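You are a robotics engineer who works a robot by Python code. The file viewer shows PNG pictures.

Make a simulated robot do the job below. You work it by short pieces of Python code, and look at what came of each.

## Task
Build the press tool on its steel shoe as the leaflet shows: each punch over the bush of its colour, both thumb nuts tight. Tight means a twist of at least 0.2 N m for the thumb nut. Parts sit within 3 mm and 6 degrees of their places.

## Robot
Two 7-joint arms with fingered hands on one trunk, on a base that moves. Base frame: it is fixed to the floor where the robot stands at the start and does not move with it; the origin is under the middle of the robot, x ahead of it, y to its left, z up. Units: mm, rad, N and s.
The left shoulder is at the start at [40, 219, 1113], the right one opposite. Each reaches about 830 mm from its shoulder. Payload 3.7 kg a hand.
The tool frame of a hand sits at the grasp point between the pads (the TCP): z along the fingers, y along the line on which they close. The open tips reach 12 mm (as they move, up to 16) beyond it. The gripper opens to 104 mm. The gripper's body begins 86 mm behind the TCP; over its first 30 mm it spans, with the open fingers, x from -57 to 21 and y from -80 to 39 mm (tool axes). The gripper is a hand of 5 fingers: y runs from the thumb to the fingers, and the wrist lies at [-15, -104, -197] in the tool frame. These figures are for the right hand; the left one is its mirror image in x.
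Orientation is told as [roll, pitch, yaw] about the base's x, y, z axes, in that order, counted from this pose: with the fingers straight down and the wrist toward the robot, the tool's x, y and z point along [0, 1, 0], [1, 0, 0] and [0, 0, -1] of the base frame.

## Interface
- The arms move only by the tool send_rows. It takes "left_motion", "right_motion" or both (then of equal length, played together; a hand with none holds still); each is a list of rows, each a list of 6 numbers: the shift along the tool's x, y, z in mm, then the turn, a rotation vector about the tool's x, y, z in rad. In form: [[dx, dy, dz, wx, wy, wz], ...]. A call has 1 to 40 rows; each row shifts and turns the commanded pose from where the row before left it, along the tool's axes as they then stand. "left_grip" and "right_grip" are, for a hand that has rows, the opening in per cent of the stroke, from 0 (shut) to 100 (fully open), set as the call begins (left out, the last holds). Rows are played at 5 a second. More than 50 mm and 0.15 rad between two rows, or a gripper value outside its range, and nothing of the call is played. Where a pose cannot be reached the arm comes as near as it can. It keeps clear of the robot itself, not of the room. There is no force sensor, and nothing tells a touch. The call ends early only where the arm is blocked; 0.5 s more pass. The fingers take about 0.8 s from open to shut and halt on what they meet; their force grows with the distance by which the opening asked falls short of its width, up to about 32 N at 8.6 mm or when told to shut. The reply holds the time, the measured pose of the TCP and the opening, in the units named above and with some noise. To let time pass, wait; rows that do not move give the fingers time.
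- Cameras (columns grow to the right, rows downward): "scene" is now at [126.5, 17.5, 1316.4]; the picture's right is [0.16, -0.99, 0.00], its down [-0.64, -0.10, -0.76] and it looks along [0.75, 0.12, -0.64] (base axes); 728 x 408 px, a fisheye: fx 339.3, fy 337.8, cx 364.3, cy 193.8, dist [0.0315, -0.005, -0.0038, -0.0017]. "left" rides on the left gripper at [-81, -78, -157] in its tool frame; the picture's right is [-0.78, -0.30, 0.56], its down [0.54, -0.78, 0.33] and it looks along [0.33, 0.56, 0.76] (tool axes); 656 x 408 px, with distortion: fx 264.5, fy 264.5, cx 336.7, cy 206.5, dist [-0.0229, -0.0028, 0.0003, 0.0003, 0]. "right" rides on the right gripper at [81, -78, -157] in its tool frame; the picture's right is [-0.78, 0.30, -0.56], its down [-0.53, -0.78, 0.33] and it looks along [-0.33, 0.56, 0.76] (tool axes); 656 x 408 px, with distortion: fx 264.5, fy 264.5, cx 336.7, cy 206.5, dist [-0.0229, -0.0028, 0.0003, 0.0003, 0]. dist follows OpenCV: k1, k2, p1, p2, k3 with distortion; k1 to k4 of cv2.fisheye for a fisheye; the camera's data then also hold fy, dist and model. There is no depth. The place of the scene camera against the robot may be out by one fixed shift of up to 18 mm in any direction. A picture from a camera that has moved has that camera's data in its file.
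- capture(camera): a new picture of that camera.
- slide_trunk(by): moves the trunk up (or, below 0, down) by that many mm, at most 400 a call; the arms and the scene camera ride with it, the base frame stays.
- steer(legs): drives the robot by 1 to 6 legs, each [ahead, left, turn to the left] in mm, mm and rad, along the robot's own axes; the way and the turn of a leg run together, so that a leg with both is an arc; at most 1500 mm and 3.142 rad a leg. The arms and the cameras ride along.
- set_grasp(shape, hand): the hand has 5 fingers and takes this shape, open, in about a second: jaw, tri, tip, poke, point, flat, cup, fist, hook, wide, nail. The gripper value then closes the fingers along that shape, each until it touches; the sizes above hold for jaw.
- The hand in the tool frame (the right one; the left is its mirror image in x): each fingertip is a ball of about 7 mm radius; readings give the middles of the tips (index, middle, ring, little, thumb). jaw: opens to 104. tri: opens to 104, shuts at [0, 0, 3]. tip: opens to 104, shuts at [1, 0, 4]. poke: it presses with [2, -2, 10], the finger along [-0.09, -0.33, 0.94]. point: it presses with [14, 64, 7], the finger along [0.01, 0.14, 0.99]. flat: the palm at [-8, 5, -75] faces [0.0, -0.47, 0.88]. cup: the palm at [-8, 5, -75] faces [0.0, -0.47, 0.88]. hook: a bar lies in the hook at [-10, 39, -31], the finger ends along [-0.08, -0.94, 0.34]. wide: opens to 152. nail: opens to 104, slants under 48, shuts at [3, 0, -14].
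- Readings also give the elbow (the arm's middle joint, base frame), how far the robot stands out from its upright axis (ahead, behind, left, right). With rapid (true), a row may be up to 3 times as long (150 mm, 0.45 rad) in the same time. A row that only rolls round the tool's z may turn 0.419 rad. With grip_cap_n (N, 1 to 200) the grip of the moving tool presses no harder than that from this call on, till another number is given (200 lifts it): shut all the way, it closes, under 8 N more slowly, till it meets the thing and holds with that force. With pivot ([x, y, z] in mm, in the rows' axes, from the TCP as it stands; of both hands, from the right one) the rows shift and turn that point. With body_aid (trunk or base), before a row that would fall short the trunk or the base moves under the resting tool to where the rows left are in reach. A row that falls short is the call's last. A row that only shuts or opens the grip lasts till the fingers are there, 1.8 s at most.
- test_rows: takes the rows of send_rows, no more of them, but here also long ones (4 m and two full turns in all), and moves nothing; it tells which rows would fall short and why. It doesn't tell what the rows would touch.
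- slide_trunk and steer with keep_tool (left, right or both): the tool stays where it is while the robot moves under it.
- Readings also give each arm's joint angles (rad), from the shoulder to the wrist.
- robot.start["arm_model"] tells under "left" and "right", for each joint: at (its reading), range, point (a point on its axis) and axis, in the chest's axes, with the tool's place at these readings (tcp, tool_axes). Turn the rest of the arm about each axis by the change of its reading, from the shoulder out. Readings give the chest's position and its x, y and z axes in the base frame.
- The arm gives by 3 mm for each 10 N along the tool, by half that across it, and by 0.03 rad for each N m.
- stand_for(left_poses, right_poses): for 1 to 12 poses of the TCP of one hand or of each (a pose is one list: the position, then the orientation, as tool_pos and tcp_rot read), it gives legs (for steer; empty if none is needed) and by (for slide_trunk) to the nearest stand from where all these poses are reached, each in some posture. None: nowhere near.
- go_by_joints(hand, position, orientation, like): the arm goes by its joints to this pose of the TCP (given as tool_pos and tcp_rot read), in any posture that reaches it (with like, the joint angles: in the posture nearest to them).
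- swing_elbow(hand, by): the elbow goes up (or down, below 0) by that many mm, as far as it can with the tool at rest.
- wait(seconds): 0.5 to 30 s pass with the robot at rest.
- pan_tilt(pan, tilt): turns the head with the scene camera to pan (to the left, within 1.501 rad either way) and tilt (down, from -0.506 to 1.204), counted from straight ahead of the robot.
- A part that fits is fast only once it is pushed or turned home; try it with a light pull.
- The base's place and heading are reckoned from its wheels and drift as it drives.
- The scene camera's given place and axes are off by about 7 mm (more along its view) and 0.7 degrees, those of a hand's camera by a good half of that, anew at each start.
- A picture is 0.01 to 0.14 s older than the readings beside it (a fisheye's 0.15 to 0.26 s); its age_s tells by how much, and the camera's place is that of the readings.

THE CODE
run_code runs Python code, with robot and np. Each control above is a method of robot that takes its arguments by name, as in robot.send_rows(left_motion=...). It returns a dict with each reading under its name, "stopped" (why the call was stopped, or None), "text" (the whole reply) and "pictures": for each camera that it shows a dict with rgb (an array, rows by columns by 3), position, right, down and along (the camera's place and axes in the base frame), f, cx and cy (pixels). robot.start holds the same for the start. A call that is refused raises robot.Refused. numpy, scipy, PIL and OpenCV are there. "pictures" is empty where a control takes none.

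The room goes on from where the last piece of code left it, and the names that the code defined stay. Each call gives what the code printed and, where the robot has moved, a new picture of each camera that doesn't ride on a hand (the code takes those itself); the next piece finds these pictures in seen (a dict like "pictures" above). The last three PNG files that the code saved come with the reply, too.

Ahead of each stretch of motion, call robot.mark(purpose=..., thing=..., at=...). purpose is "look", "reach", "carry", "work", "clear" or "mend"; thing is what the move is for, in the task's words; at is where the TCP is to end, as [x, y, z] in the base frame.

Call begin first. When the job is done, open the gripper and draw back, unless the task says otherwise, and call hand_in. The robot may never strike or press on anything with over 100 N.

Request:
begin()

```text
The code runs in /workdir/runs/start0.
clock: 0.0
left_tool_pos: [488.3, 290.3, 1140.2]
left_tcp_rot: [-0.002, -0.001, 0.001]
left_grip_width: 103.4
left_shape: jaw
left_fingertips: [[-6.1, 58.4, 3.5], [10.9, 59.5, 3.5], [27.9, 59.5, 0.1], [43.5, 57.5, -19.9], [0.1, -58.7, 1.2]]
left_joint angles: [1.464, 0.813, -0.576, 1.772, 1.121, -2.012, 0.604]
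left_elbow: [265.0, 442.3, 1104.9]
right_tool_pos: [476.3, -120.6, 1118.9]
right_tcp_rot: [0.002, 0.001, 0.002]
right_grip_width: 103.7
right_shape: jaw
right_fingertips: [[6.0, 58.0, 2.8], [-10.7, 59.0, 3.8], [-27.4, 58.8, 0.7], [-42.5, 56.9, -18.3], [0.6, -58.7, 1.4]]
right_joint angles: [1.712, 0.581, -1.033, 1.864, 1.222, -1.904, 1.11]
right_elbow: [311.4, -378.7, 1162.5]
trunk travel left (down, up): [-350.0, 121.0]
robot x, y, heading: [0.8, -0.3, 0.002]
stands out: [563.0, 373.0, 522.0, 452.0]
chest position: [3.1, 0.6, 1111.7]
chest axes: [[1.0, 0.0, -0.0021], [0.0, 1.0, -0.0007], [0.0021, 0.0007, 1.0]]
head pan, tilt: [0.159, 0.698]
at 0 s; pictures: scene
```

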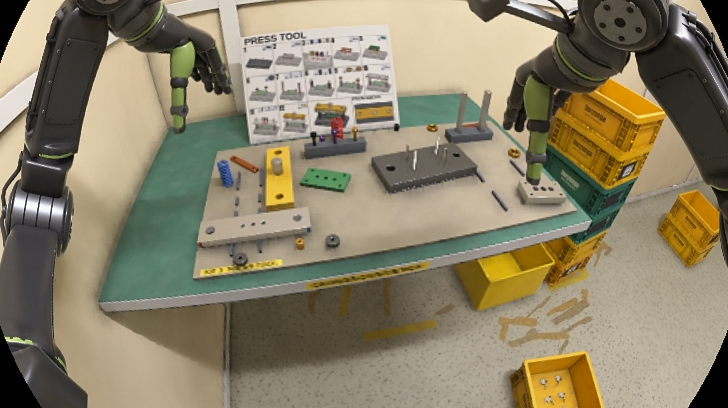

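```python
from PIL import Image
import cv2, os
print(robot.start.keys())
print(robot.start['arm_model'])
P={}
for c in ['scene','left','right']:
    r=robot.capture(camera=c)
    p=r['pictures'][c]; P[c]=p
    print(c,{k:v for k,v in p.items() if k!='rgb'})
    Image.fromarray(p['rgb']).resize((p['rgb'].shape[1]*2,p['rgb'].shape[0]*2),Image.LANCZOS).save(c+'.png')
print(r.keys())
```

```text
dict_keys(['stopped', 'text', 'clock', 'left_tool_pos', 'left_tcp_rot', 'left_grip_width', 'left_shape', 'left_fingertips', 'left_joint angles', 'left_elbow', 'right_tool_pos', 'right_tcp_rot', 'right_grip_width', 'right_shape', 'right_fingertips', 'right_joint angles', 'right_elbow', 'trunk travel left (down, up)', 'robot x, y, heading', 'stands out', 'chest position', 'chest axes', 'head pan, tilt', 'pictures', 'arm_model'])
{'left': {'at': [1.4652, 0.8142, -0.57648, 1.77203, 1.1212, -2.01219, 0.60319], 'range': [[-1.15192, 2.96706], [-0.40143, 2.56563], [-2.56563, 2.56563], [0.03491, 2.51327], [-2.86234, 2.86234], [-2.00713, 2.00713], [-3.00197, 3.00197]], 'point': [[37.6, 149.9, 0.8], [37.6, 218.4, 0.8], [102.6, 287.6, -5.9], [263.8, 441.6, -5.7], [310.5, 406.3, 70.2], [377.2, 304.3, 227.6], [410.5, 304.3, 183.9]], 'axis': [[0.0, -1.0, -0.0007], [0.1033, -0.0007, 0.9946], [-0.6828, -0.7272, 0.0705], [0.55, -0.5751, -0.6056], [-0.3347, 0.5125, -0.7907], [-0.4501, -0.8242, -0.3437], [-0.6055, -0.0013, 0.7959]], 'slides': [False, False, False, False, False, False, False], 'tcp': [482.5, 289.5, 30.9], 'tool_axes': [[-0.0017, 1.0, 0.0003], [1.0, 0.0017, 0.0046], [0.0046, 0.0003, -1.0]]}, 'right': {'at': [1.71164, 0.58102, -1.03323, 1.86331, 1.22156, -1.90346, 1.10916], 'range': [[-1.15192, 2.96706], [-0.40143, 2.56563], [-2.56563, 2.56563], [0.03491, 2.51327], [-2.86234, 2.86234], [-2.00713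, 2.00713], [-3.00197, 3.00197]], 'point': [[37.6, -151.4, 0.6], [37.6, -219.9, 0.5], [116.4, -272.1, 11.8], [308.0, -379.6, 49.7], [339.0, -306.8, 103.6], [366.6, -138.5, 206.3], [399.8, -138.4, 162.4]], 'axis': [[0.0, -1.0, -0.0007], [0.1425, 0.0007, -0.9898], [0.8274, -0.5489, 0.1187], [-0.4006, -0.4286, 0.8099], [0.1384, 0.8454, 0.5158], [0.714, -0.4461, 0.5396], [0.6035, 0.0014, -0.7974]], 'slides': [False, False, False, False, False, False, False], 'tcp': [471.4, -123.1, 9.3], 'tool_axes': [[-0.0002, 1.0, 0.0016], [1.0, 0.0002, 0.0021], [0.0021, 0.0016, -1.0]]}}
scene {'position': array([ 126.5,   17.5, 1316.4]), 'right': array([ 1.582e-01, -9.874e-01,  3.000e-04]), 'down': array([-0.6365, -0.1022, -0.7644]), 'along': array([ 0.7549,  0.1207, -0.6447]), 'f': 339.3, 'cx': 364.3, 'cy': 193.8, 'fy': 337.8, 'dist': array([ 0.0315, -0.005 , -0.0038, -0.0017]), 'model': 'fisheye', 'age_s': 0.187}
left {'position': array([ 409.2,  208.8, 1297.4]), 'right': array([-0.2956, -0.7762, -0.5569]), 'down': array([-0.7775,  0.5342, -0.3319]), 'along': array([ 0.5551,  0.3349, -0.7614]), 'f': 264.5, 'cx': 336.7, 'cy': 206.5, 'fy': 264.5, 'dist': array([-0.0229, -0.0028,  0.0003,  0.0003,  0.    ]), 'model': 'radial', 'age_s': 0.029}
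right {'position': array([ 397.5,  -41.7, 1273.9]), 'right': array([ 0.2987, -0.7757,  0.5559]), 'down': array([-0.7777, -0.5355, -0.3294]), 'along': array([ 0.5532, -0.334 , -0.7631]), 'f': 264.5, 'cx': 336.7, 'cy': 206.5, 'fy': 264.5, 'dist': array([-0.0229, -0.0028,  0.0003,  0.0003,  0.    ]), 'model': 'radial', 'age_s': 0.033}
dict_keys(['stopped', 'text', 'taken', 'pictures'])
at 0 s; pictures: scene.png, left.png, right.png
```

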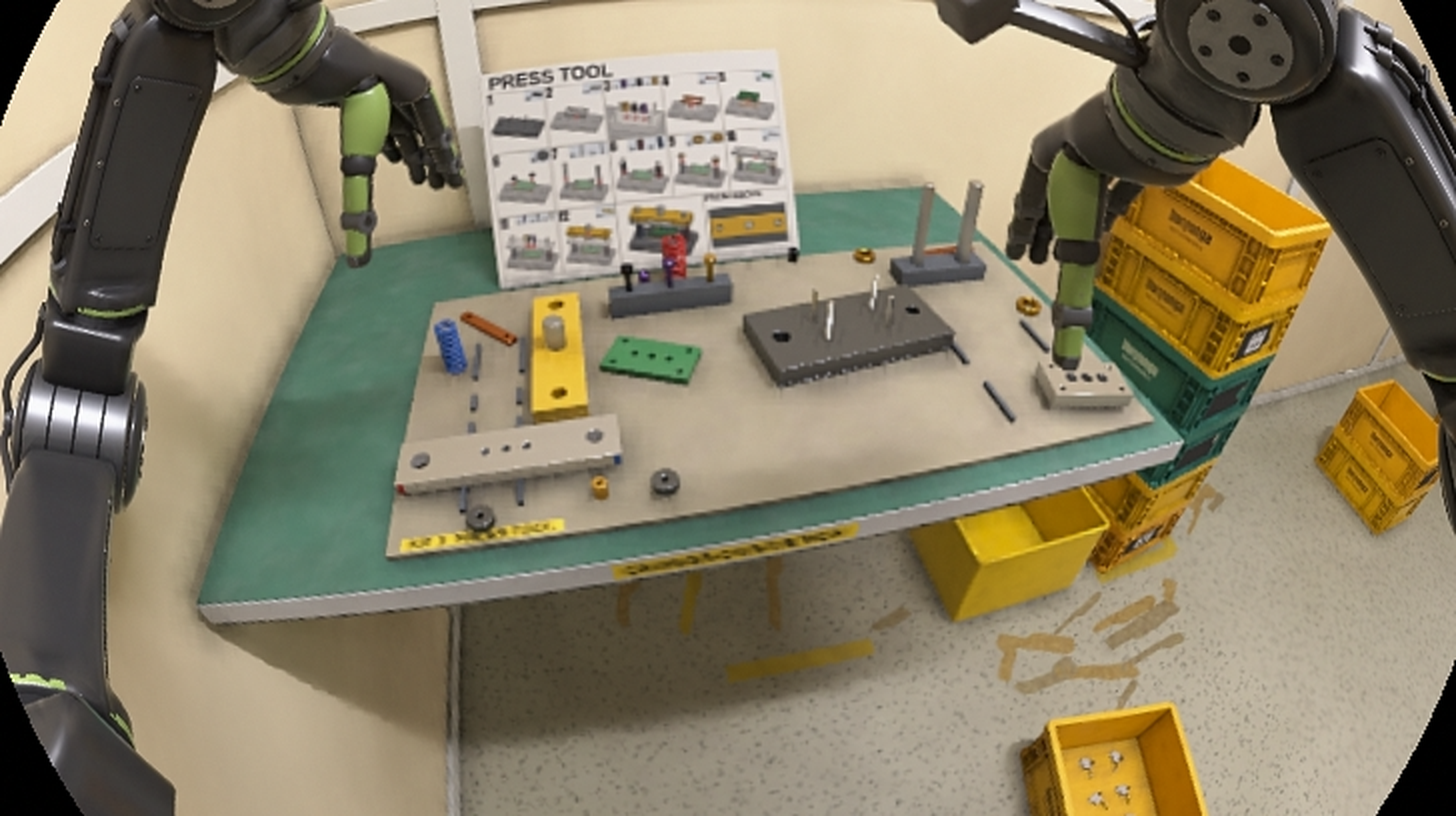

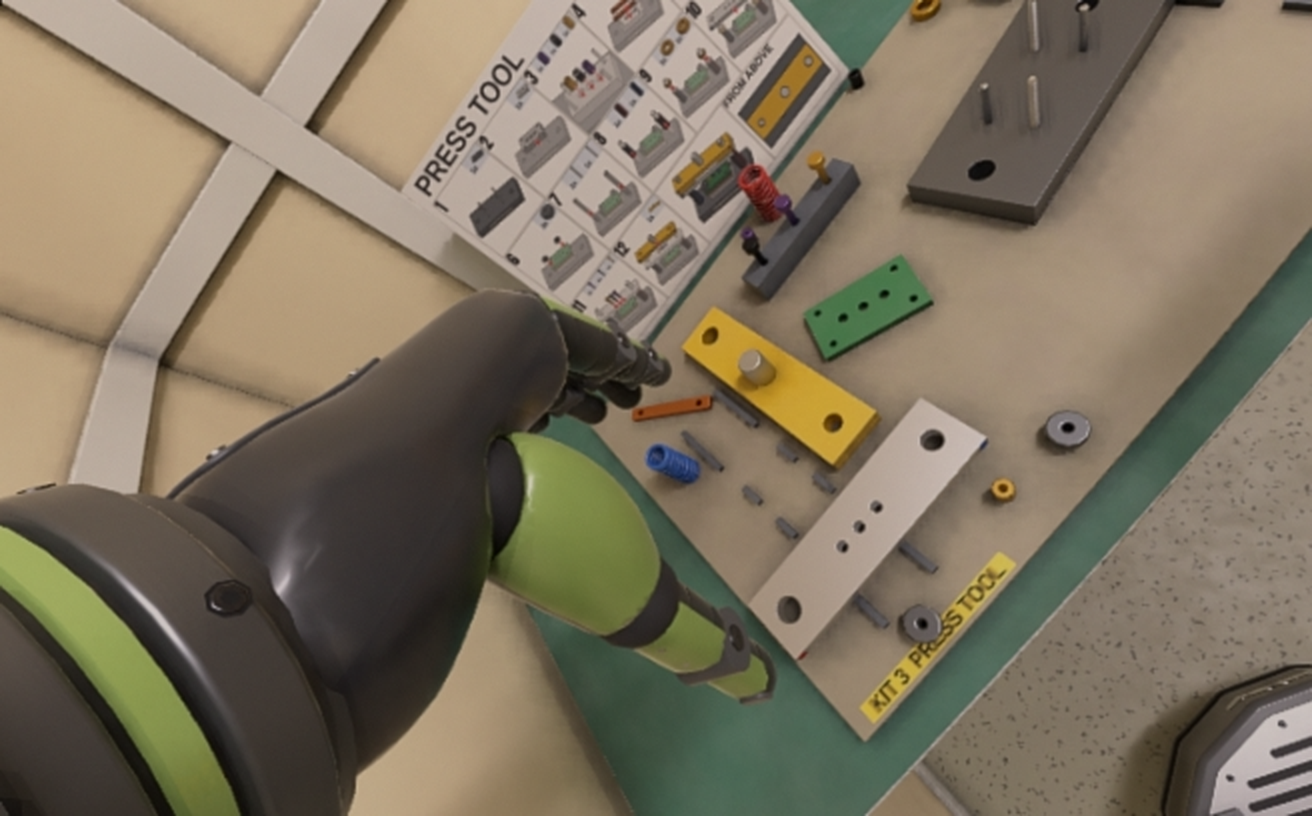

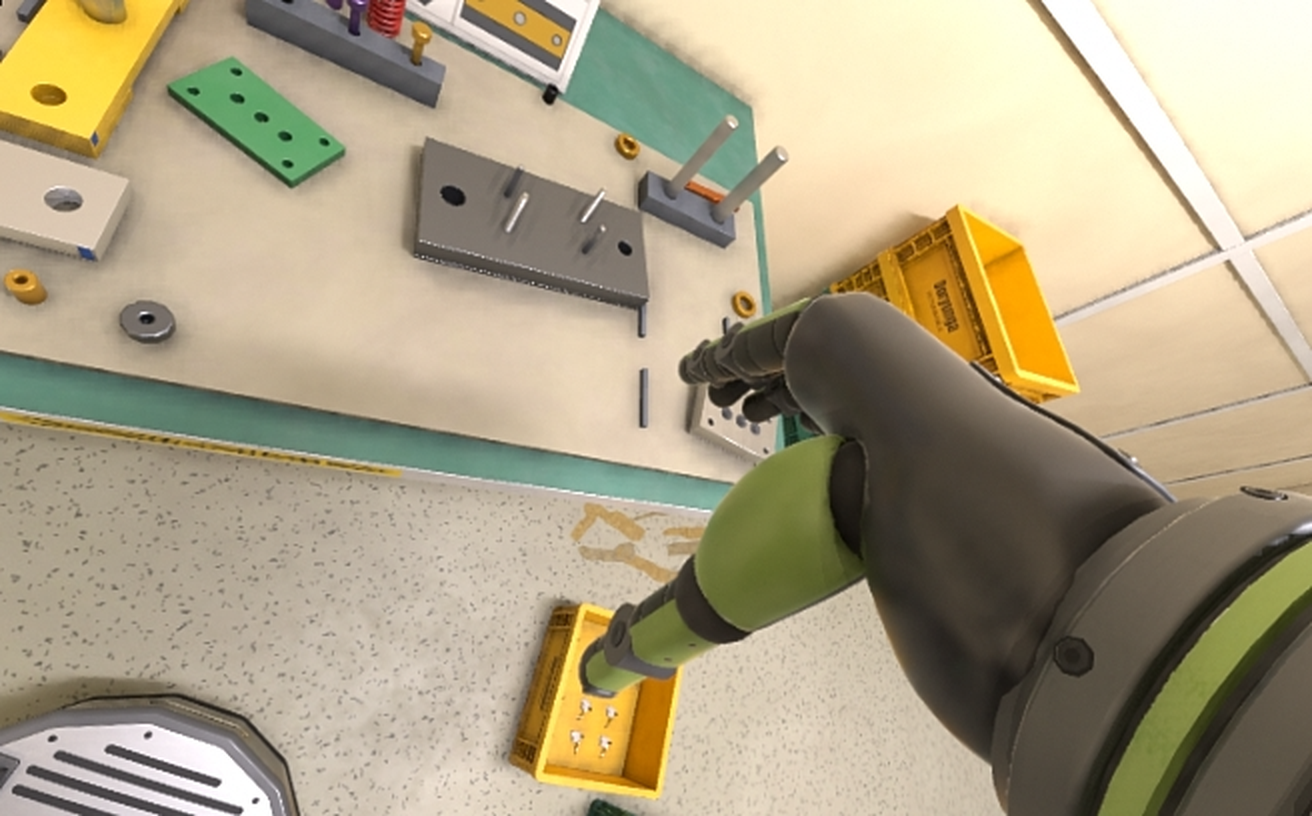

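```python
from scipy.spatial.transform import Rotation as Rot
def cap(c,n=1):
    ims=[];ps=[]
    for i in range(n):
        p=robot.capture(camera=c)['pictures'][c]; ims.append(p['rgb'].astype(float)); ps.append(p)
    p=dict(p); p['rgb']=np.clip(np.mean(ims,0),0,255).round().astype(np.uint8); p['rgbf']=np.mean(ims,0)
    for k in ['position','right','down','along']:
        p[k]=np.mean([q[k] for q in ps],0)
    p['name']=c
    return p
def camR(p):
    R=np.array([p['right'],p['down'],p['along']]).T
    u,s,vt=np.linalg.svd(R); return u@vt
def proj(p,X):
    X=np.atleast_2d(np.array(X,float)); Q=(X-p['position'])@camR(p)
    x=Q[:,0]/Q[:,2]; y=Q[:,1]/Q[:,2]; d=p['dist']
    if p['model']=='fisheye':
        r=np.hypot(Q[:,0],Q[:,1]); th=np.arctan2(r,Q[:,2]); thd=th*(1+d[0]*th**2+d[1]*th**4+d[2]*th**6+d[3]*th**8)
        s=thd/np.maximum(r,1e-9); xd=Q[:,0]*s; yd=Q[:,1]*s
    else:
        r2=x*x+y*y; k=1+d[0]*r2+d[1]*r2**2+d[4]*r2**3
        xd=x*k+2*d[2]*x*y+d[3]*(r2+2*x*x); yd=y*k+d[2]*(r2+2*y*y)+2*d[3]*x*y
    return np.stack([p['f']*xd+p['cx'],p['fy']*yd+p['cy']],1)
def ray(p,uv):
    uv=np.array(uv,float).reshape(-1,1,2); K=np.array([[p['f'],0,p['cx']],[0,p['fy'],p['cy']],[0,0,1]])
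    if p['model']=='fisheye': n=cv2.fisheye.undistortPoints(uv,K,np.array(p['dist']))
    else: n=cv2.undistortPointsIter(uv,K,np.array(p['dist']),None,None,(3,50,1e-9))
    n=n.reshape(-1,2); v=np.c_[n,np.ones(len(n))]@camR(p).T
    v=v/np.linalg.norm(v,axis=1)[:,None]
    return v[0] if len(v)==1 else v
def onz(p,uv,z):
    v=np.atleast_2d(ray(p,uv)); t=(z-p['position'][2])/v[:,2]; X=p['position']+v*t[:,None]
    return X[0] if len(X)==1 else X
def tri(obs):
    A=np.zeros((3,3));b=np.zeros(3)
    for p,uv in obs:
        v=ray(p,uv); M=np.eye(3)-np.outer(v,v); A+=M; b+=M@p['position']
    X=np.linalg.solve(A,b)
    return X,[np.round(proj(p,X)[0]-uv,1) for p,uv in obs]
def crop(p,box,s,fn=None,grid=0):
    im=Image.fromarray(p['rgb']).crop(box); im=im.resize((im.width*s,im.height*s),Image.LANCZOS)
    if grid:
        from PIL import ImageDraw
        d=ImageDraw.Draw(im)
        for u in range((box[0]//grid+1)*grid,box[2],grid):
            x=(u-box[0]+.5)*s; d.line([x,0,x,8],fill=(255,0,0)); d.text((x+2,8),str(u),fill=(255,0,0))
            for v in range((box[1]//grid+1)*grid,box[3],grid):
                y=(v-box[1]+.5)*s; d.ellipse([x-1,y-1,x+1,y+1],fill=(255,0,0))
        for v in range((box[1]//grid+1)*grid,box[3],grid):
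            y=(v-box[1]+.5)*s; d.line([0,y,8,y],fill=(255,0,0)); d.text((10,y-5),str(v),fill=(255,0,0))
    if fn: im.save(fn)
    return im
np.set_printoptions(precision=2,suppress=True,linewidth=160)
S0=cap('scene',8);L0=cap('left',8);R0=cap('right',8)
crop(S0,(235,18,410,150),8,'a.png')
crop(L0,(195,0,435,180),6).rotate(-50,Image.BICUBIC,expand=True).save('b.png')
```

```text
at 0 s; pictures: a.png, b.png
```

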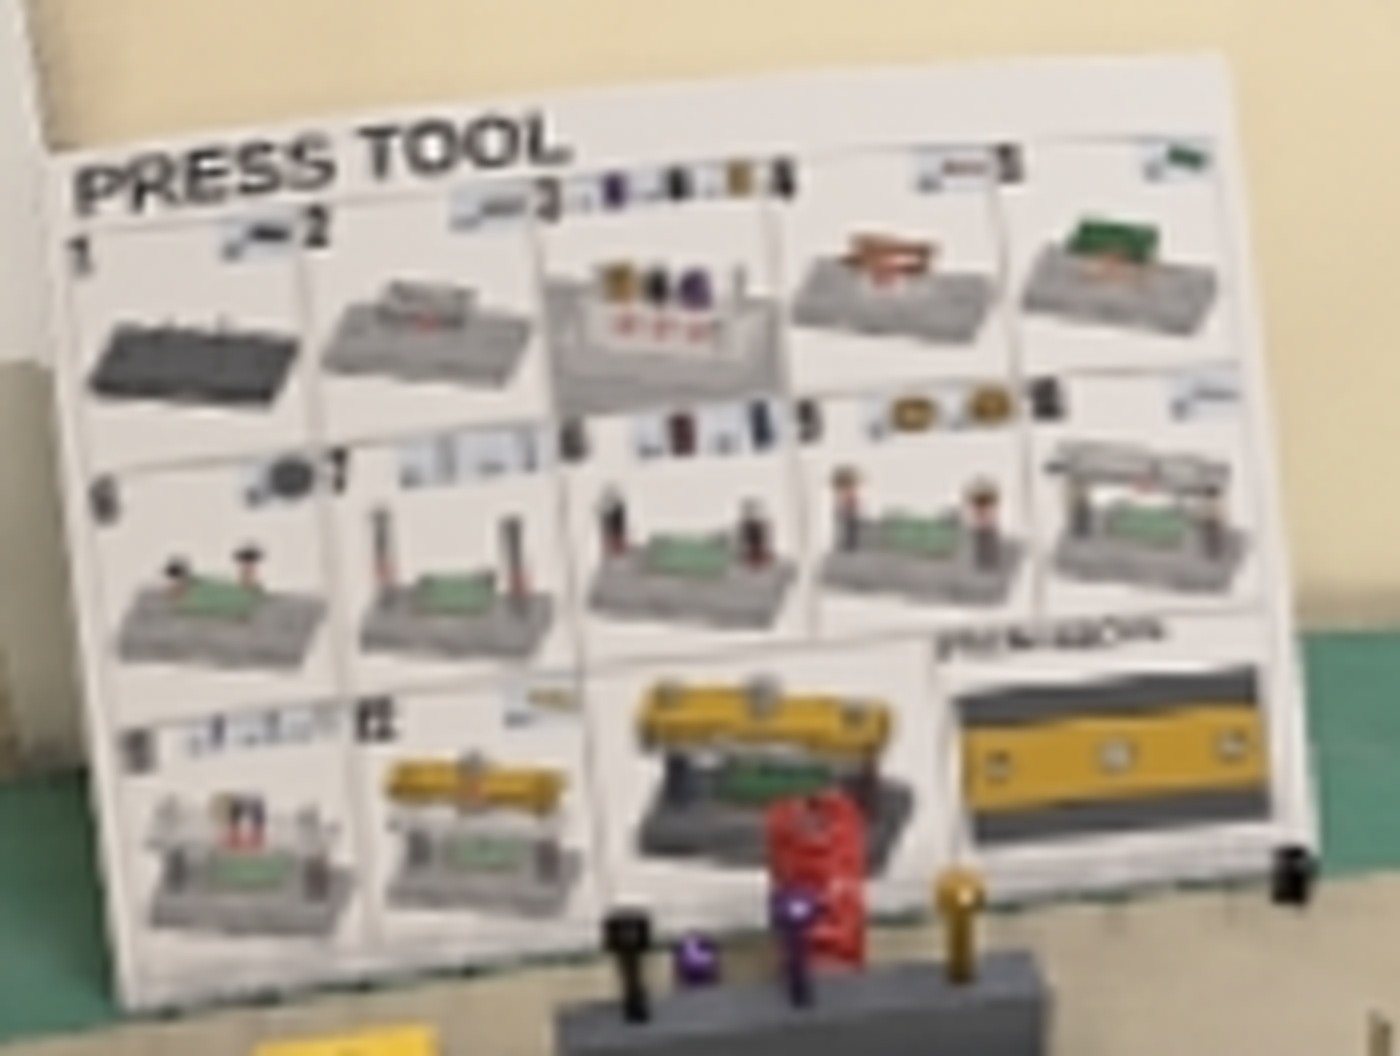

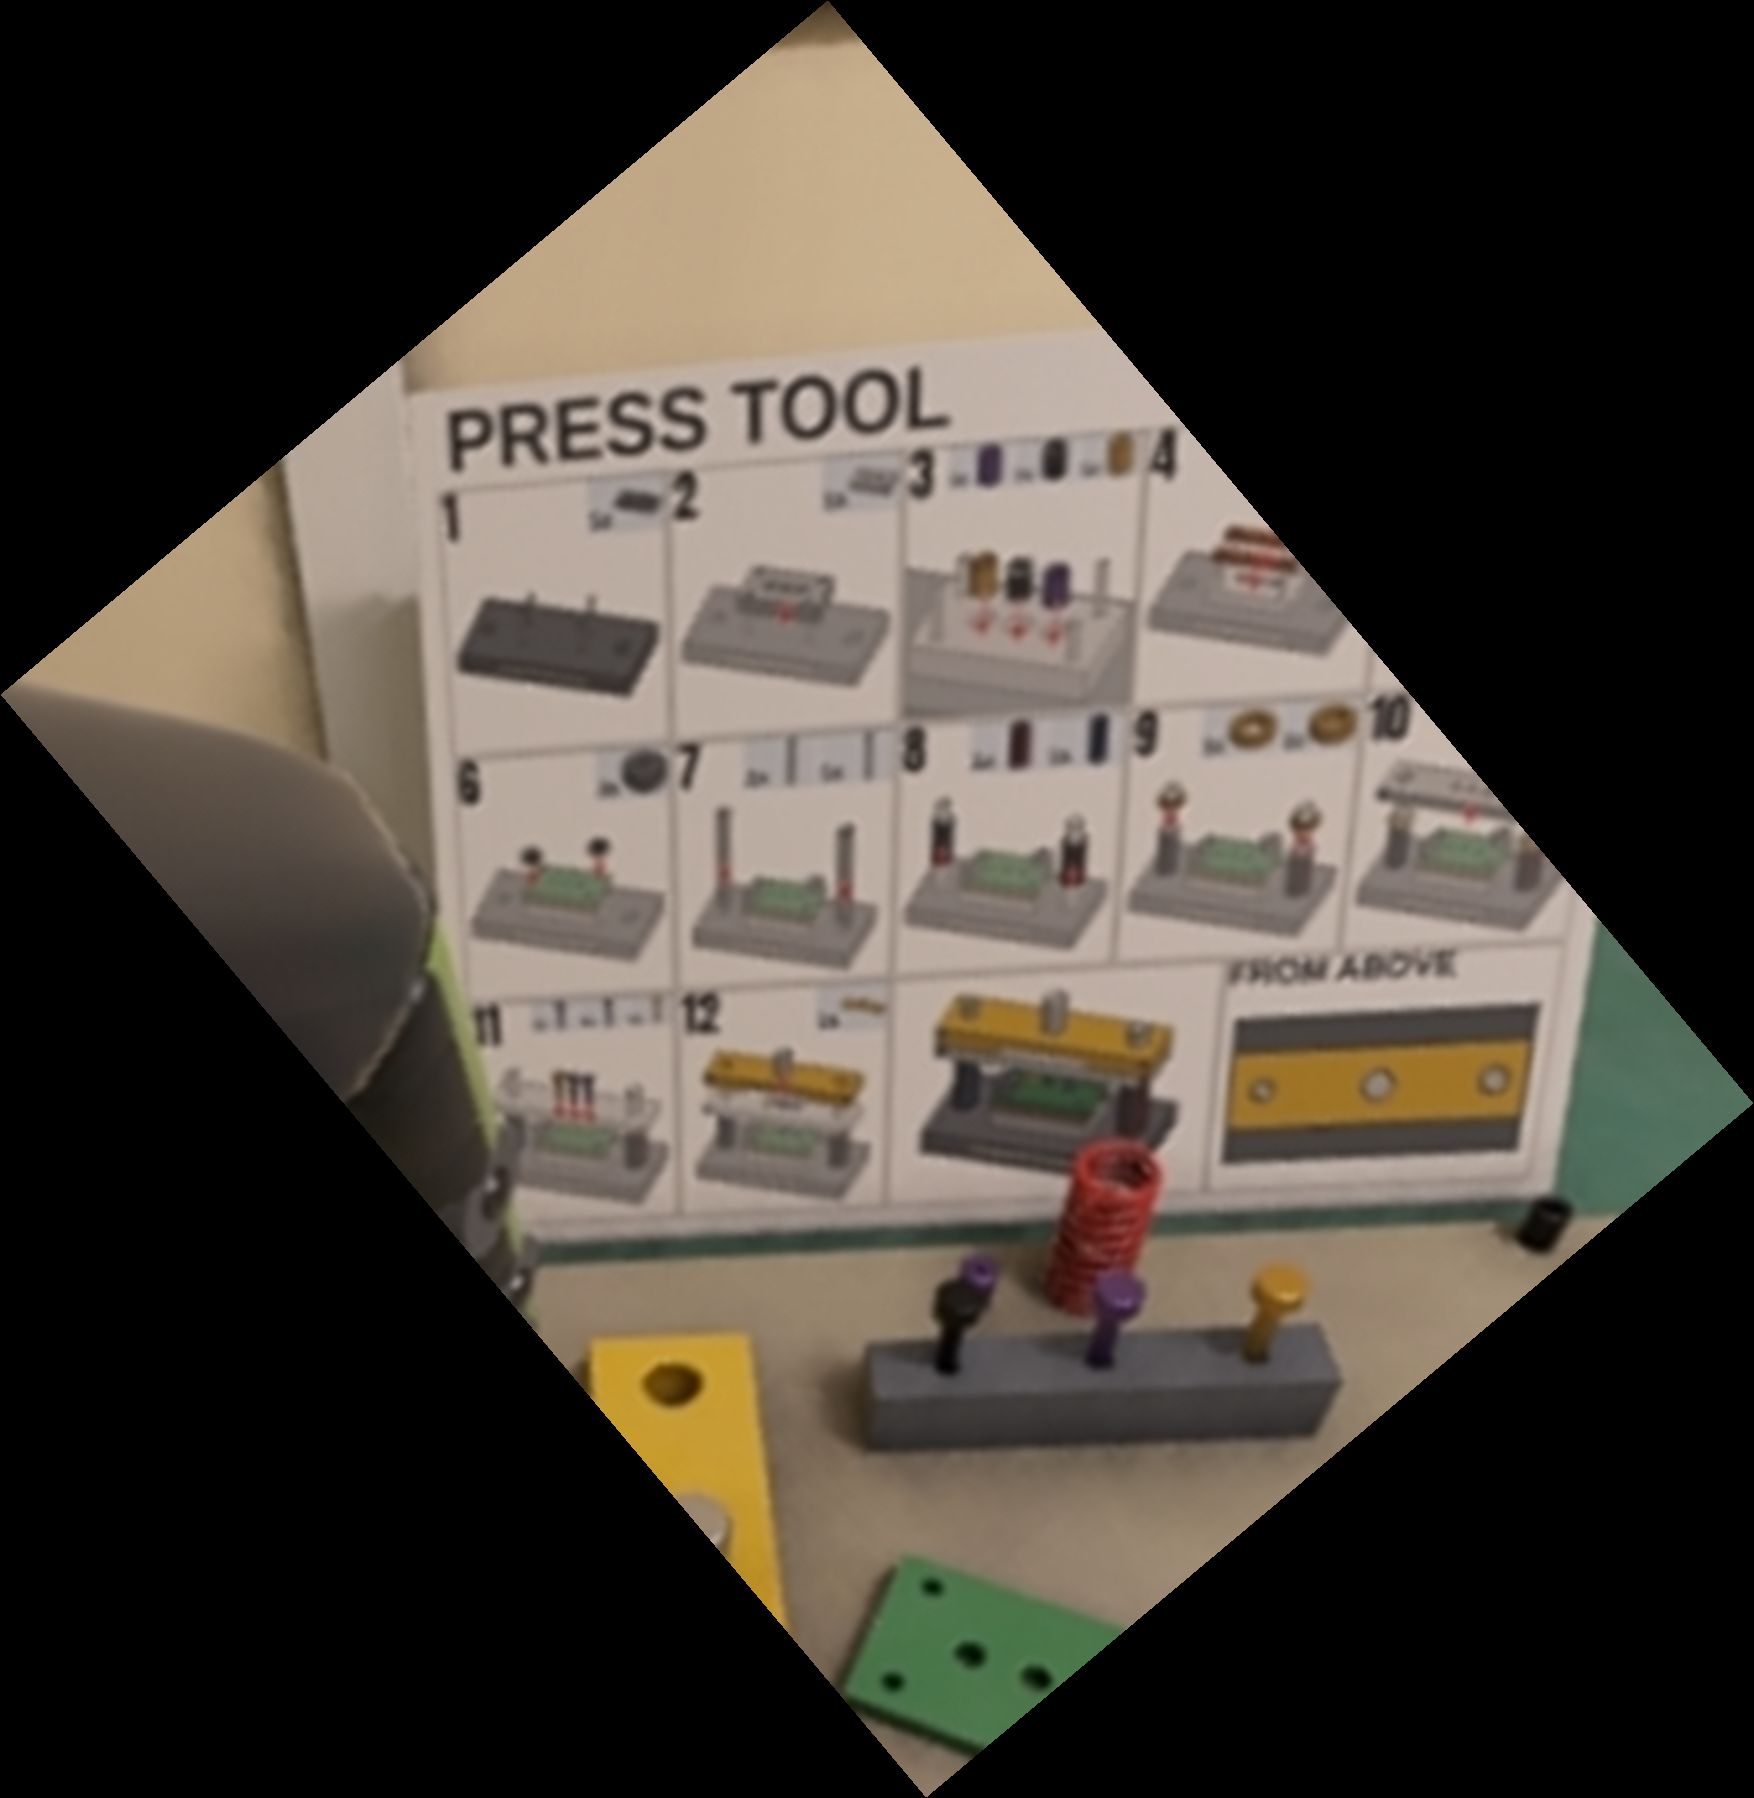

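```python
crop(S0,(190,110,390,290),7,'a.png',grid=20)
crop(S0,(360,80,600,230),6,'b.png',grid=20)
crop(R0,(190,0,410,240),6,'c.png',grid=20)
```

```text
at 0 s; pictures: a.png, b.png, c.png
```

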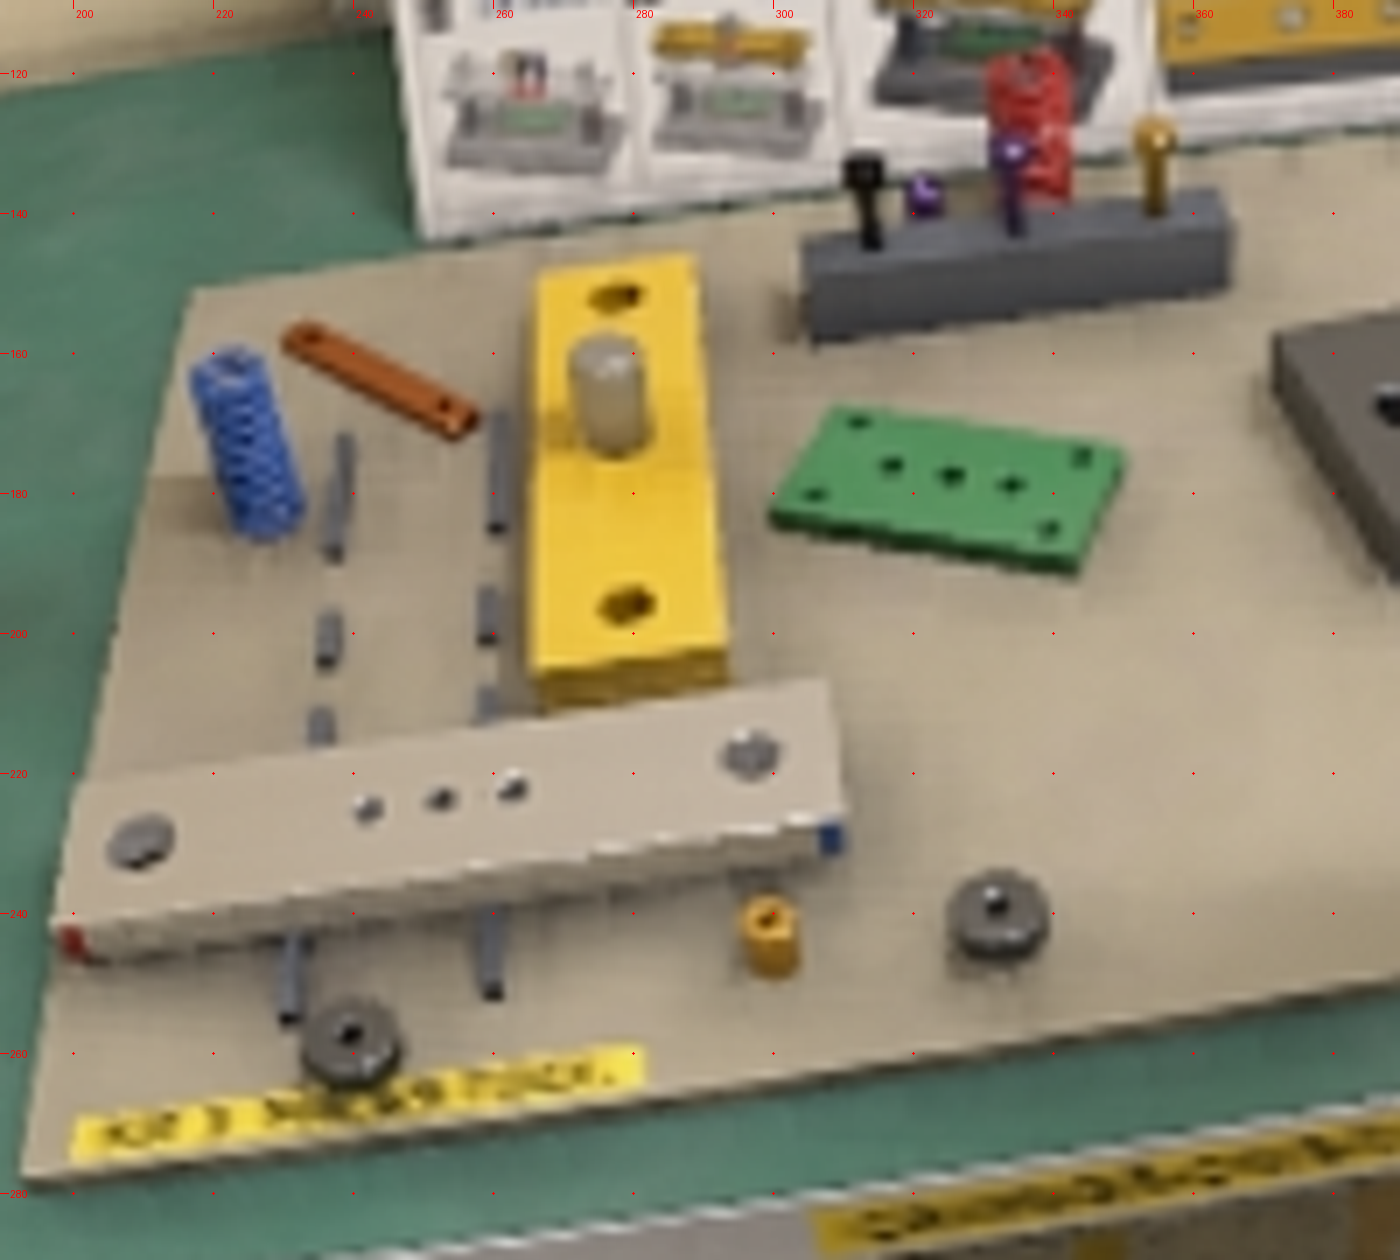

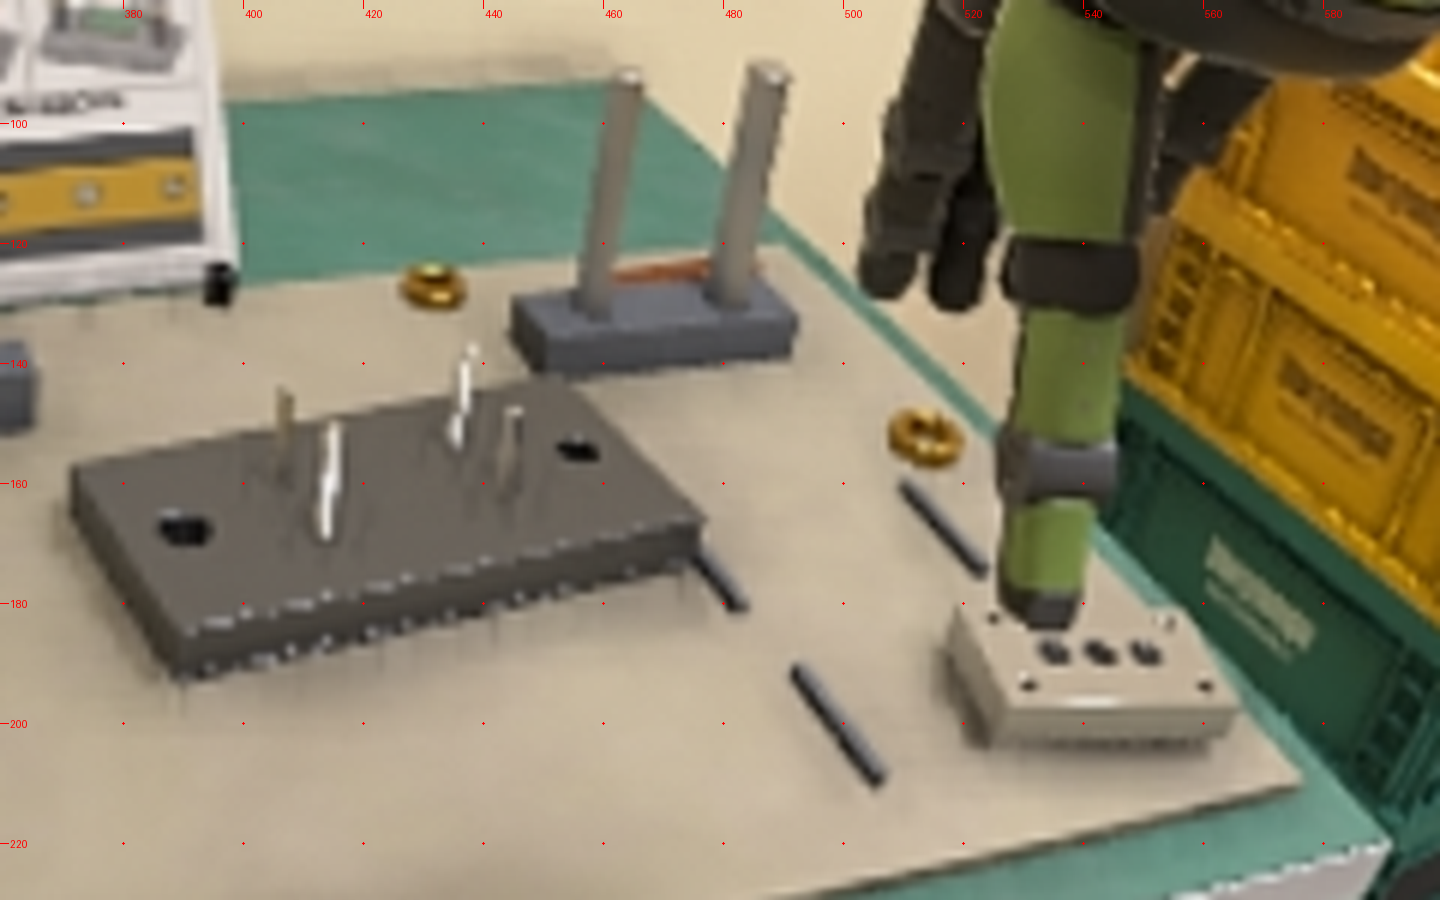

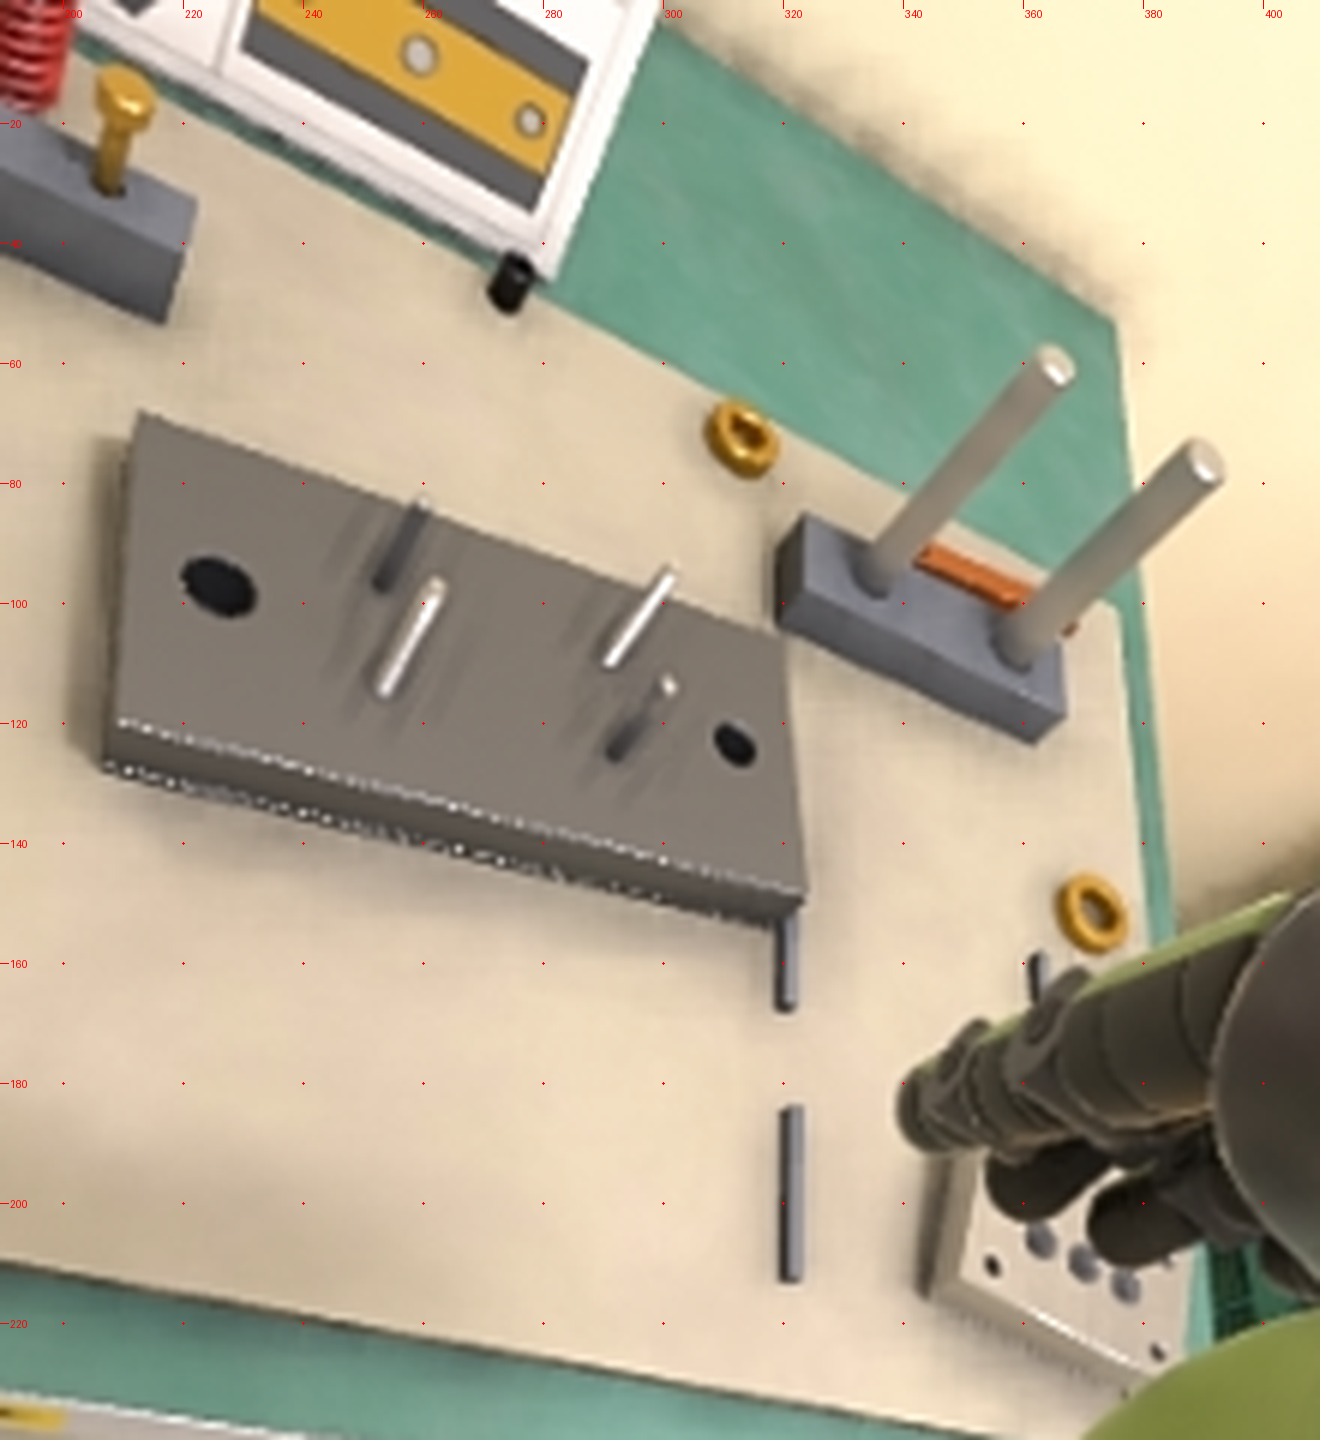

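```python
crop(L0,(300,140,560,380),6,'a.png',grid=20)
crop(L0,(350,0,656,160),5,'b.png',grid=20)
crop(R0,(0,0,240,200),6,'c.png',grid=20)
```

```text
at 0 s; pictures: a.png, b.png, c.png
```

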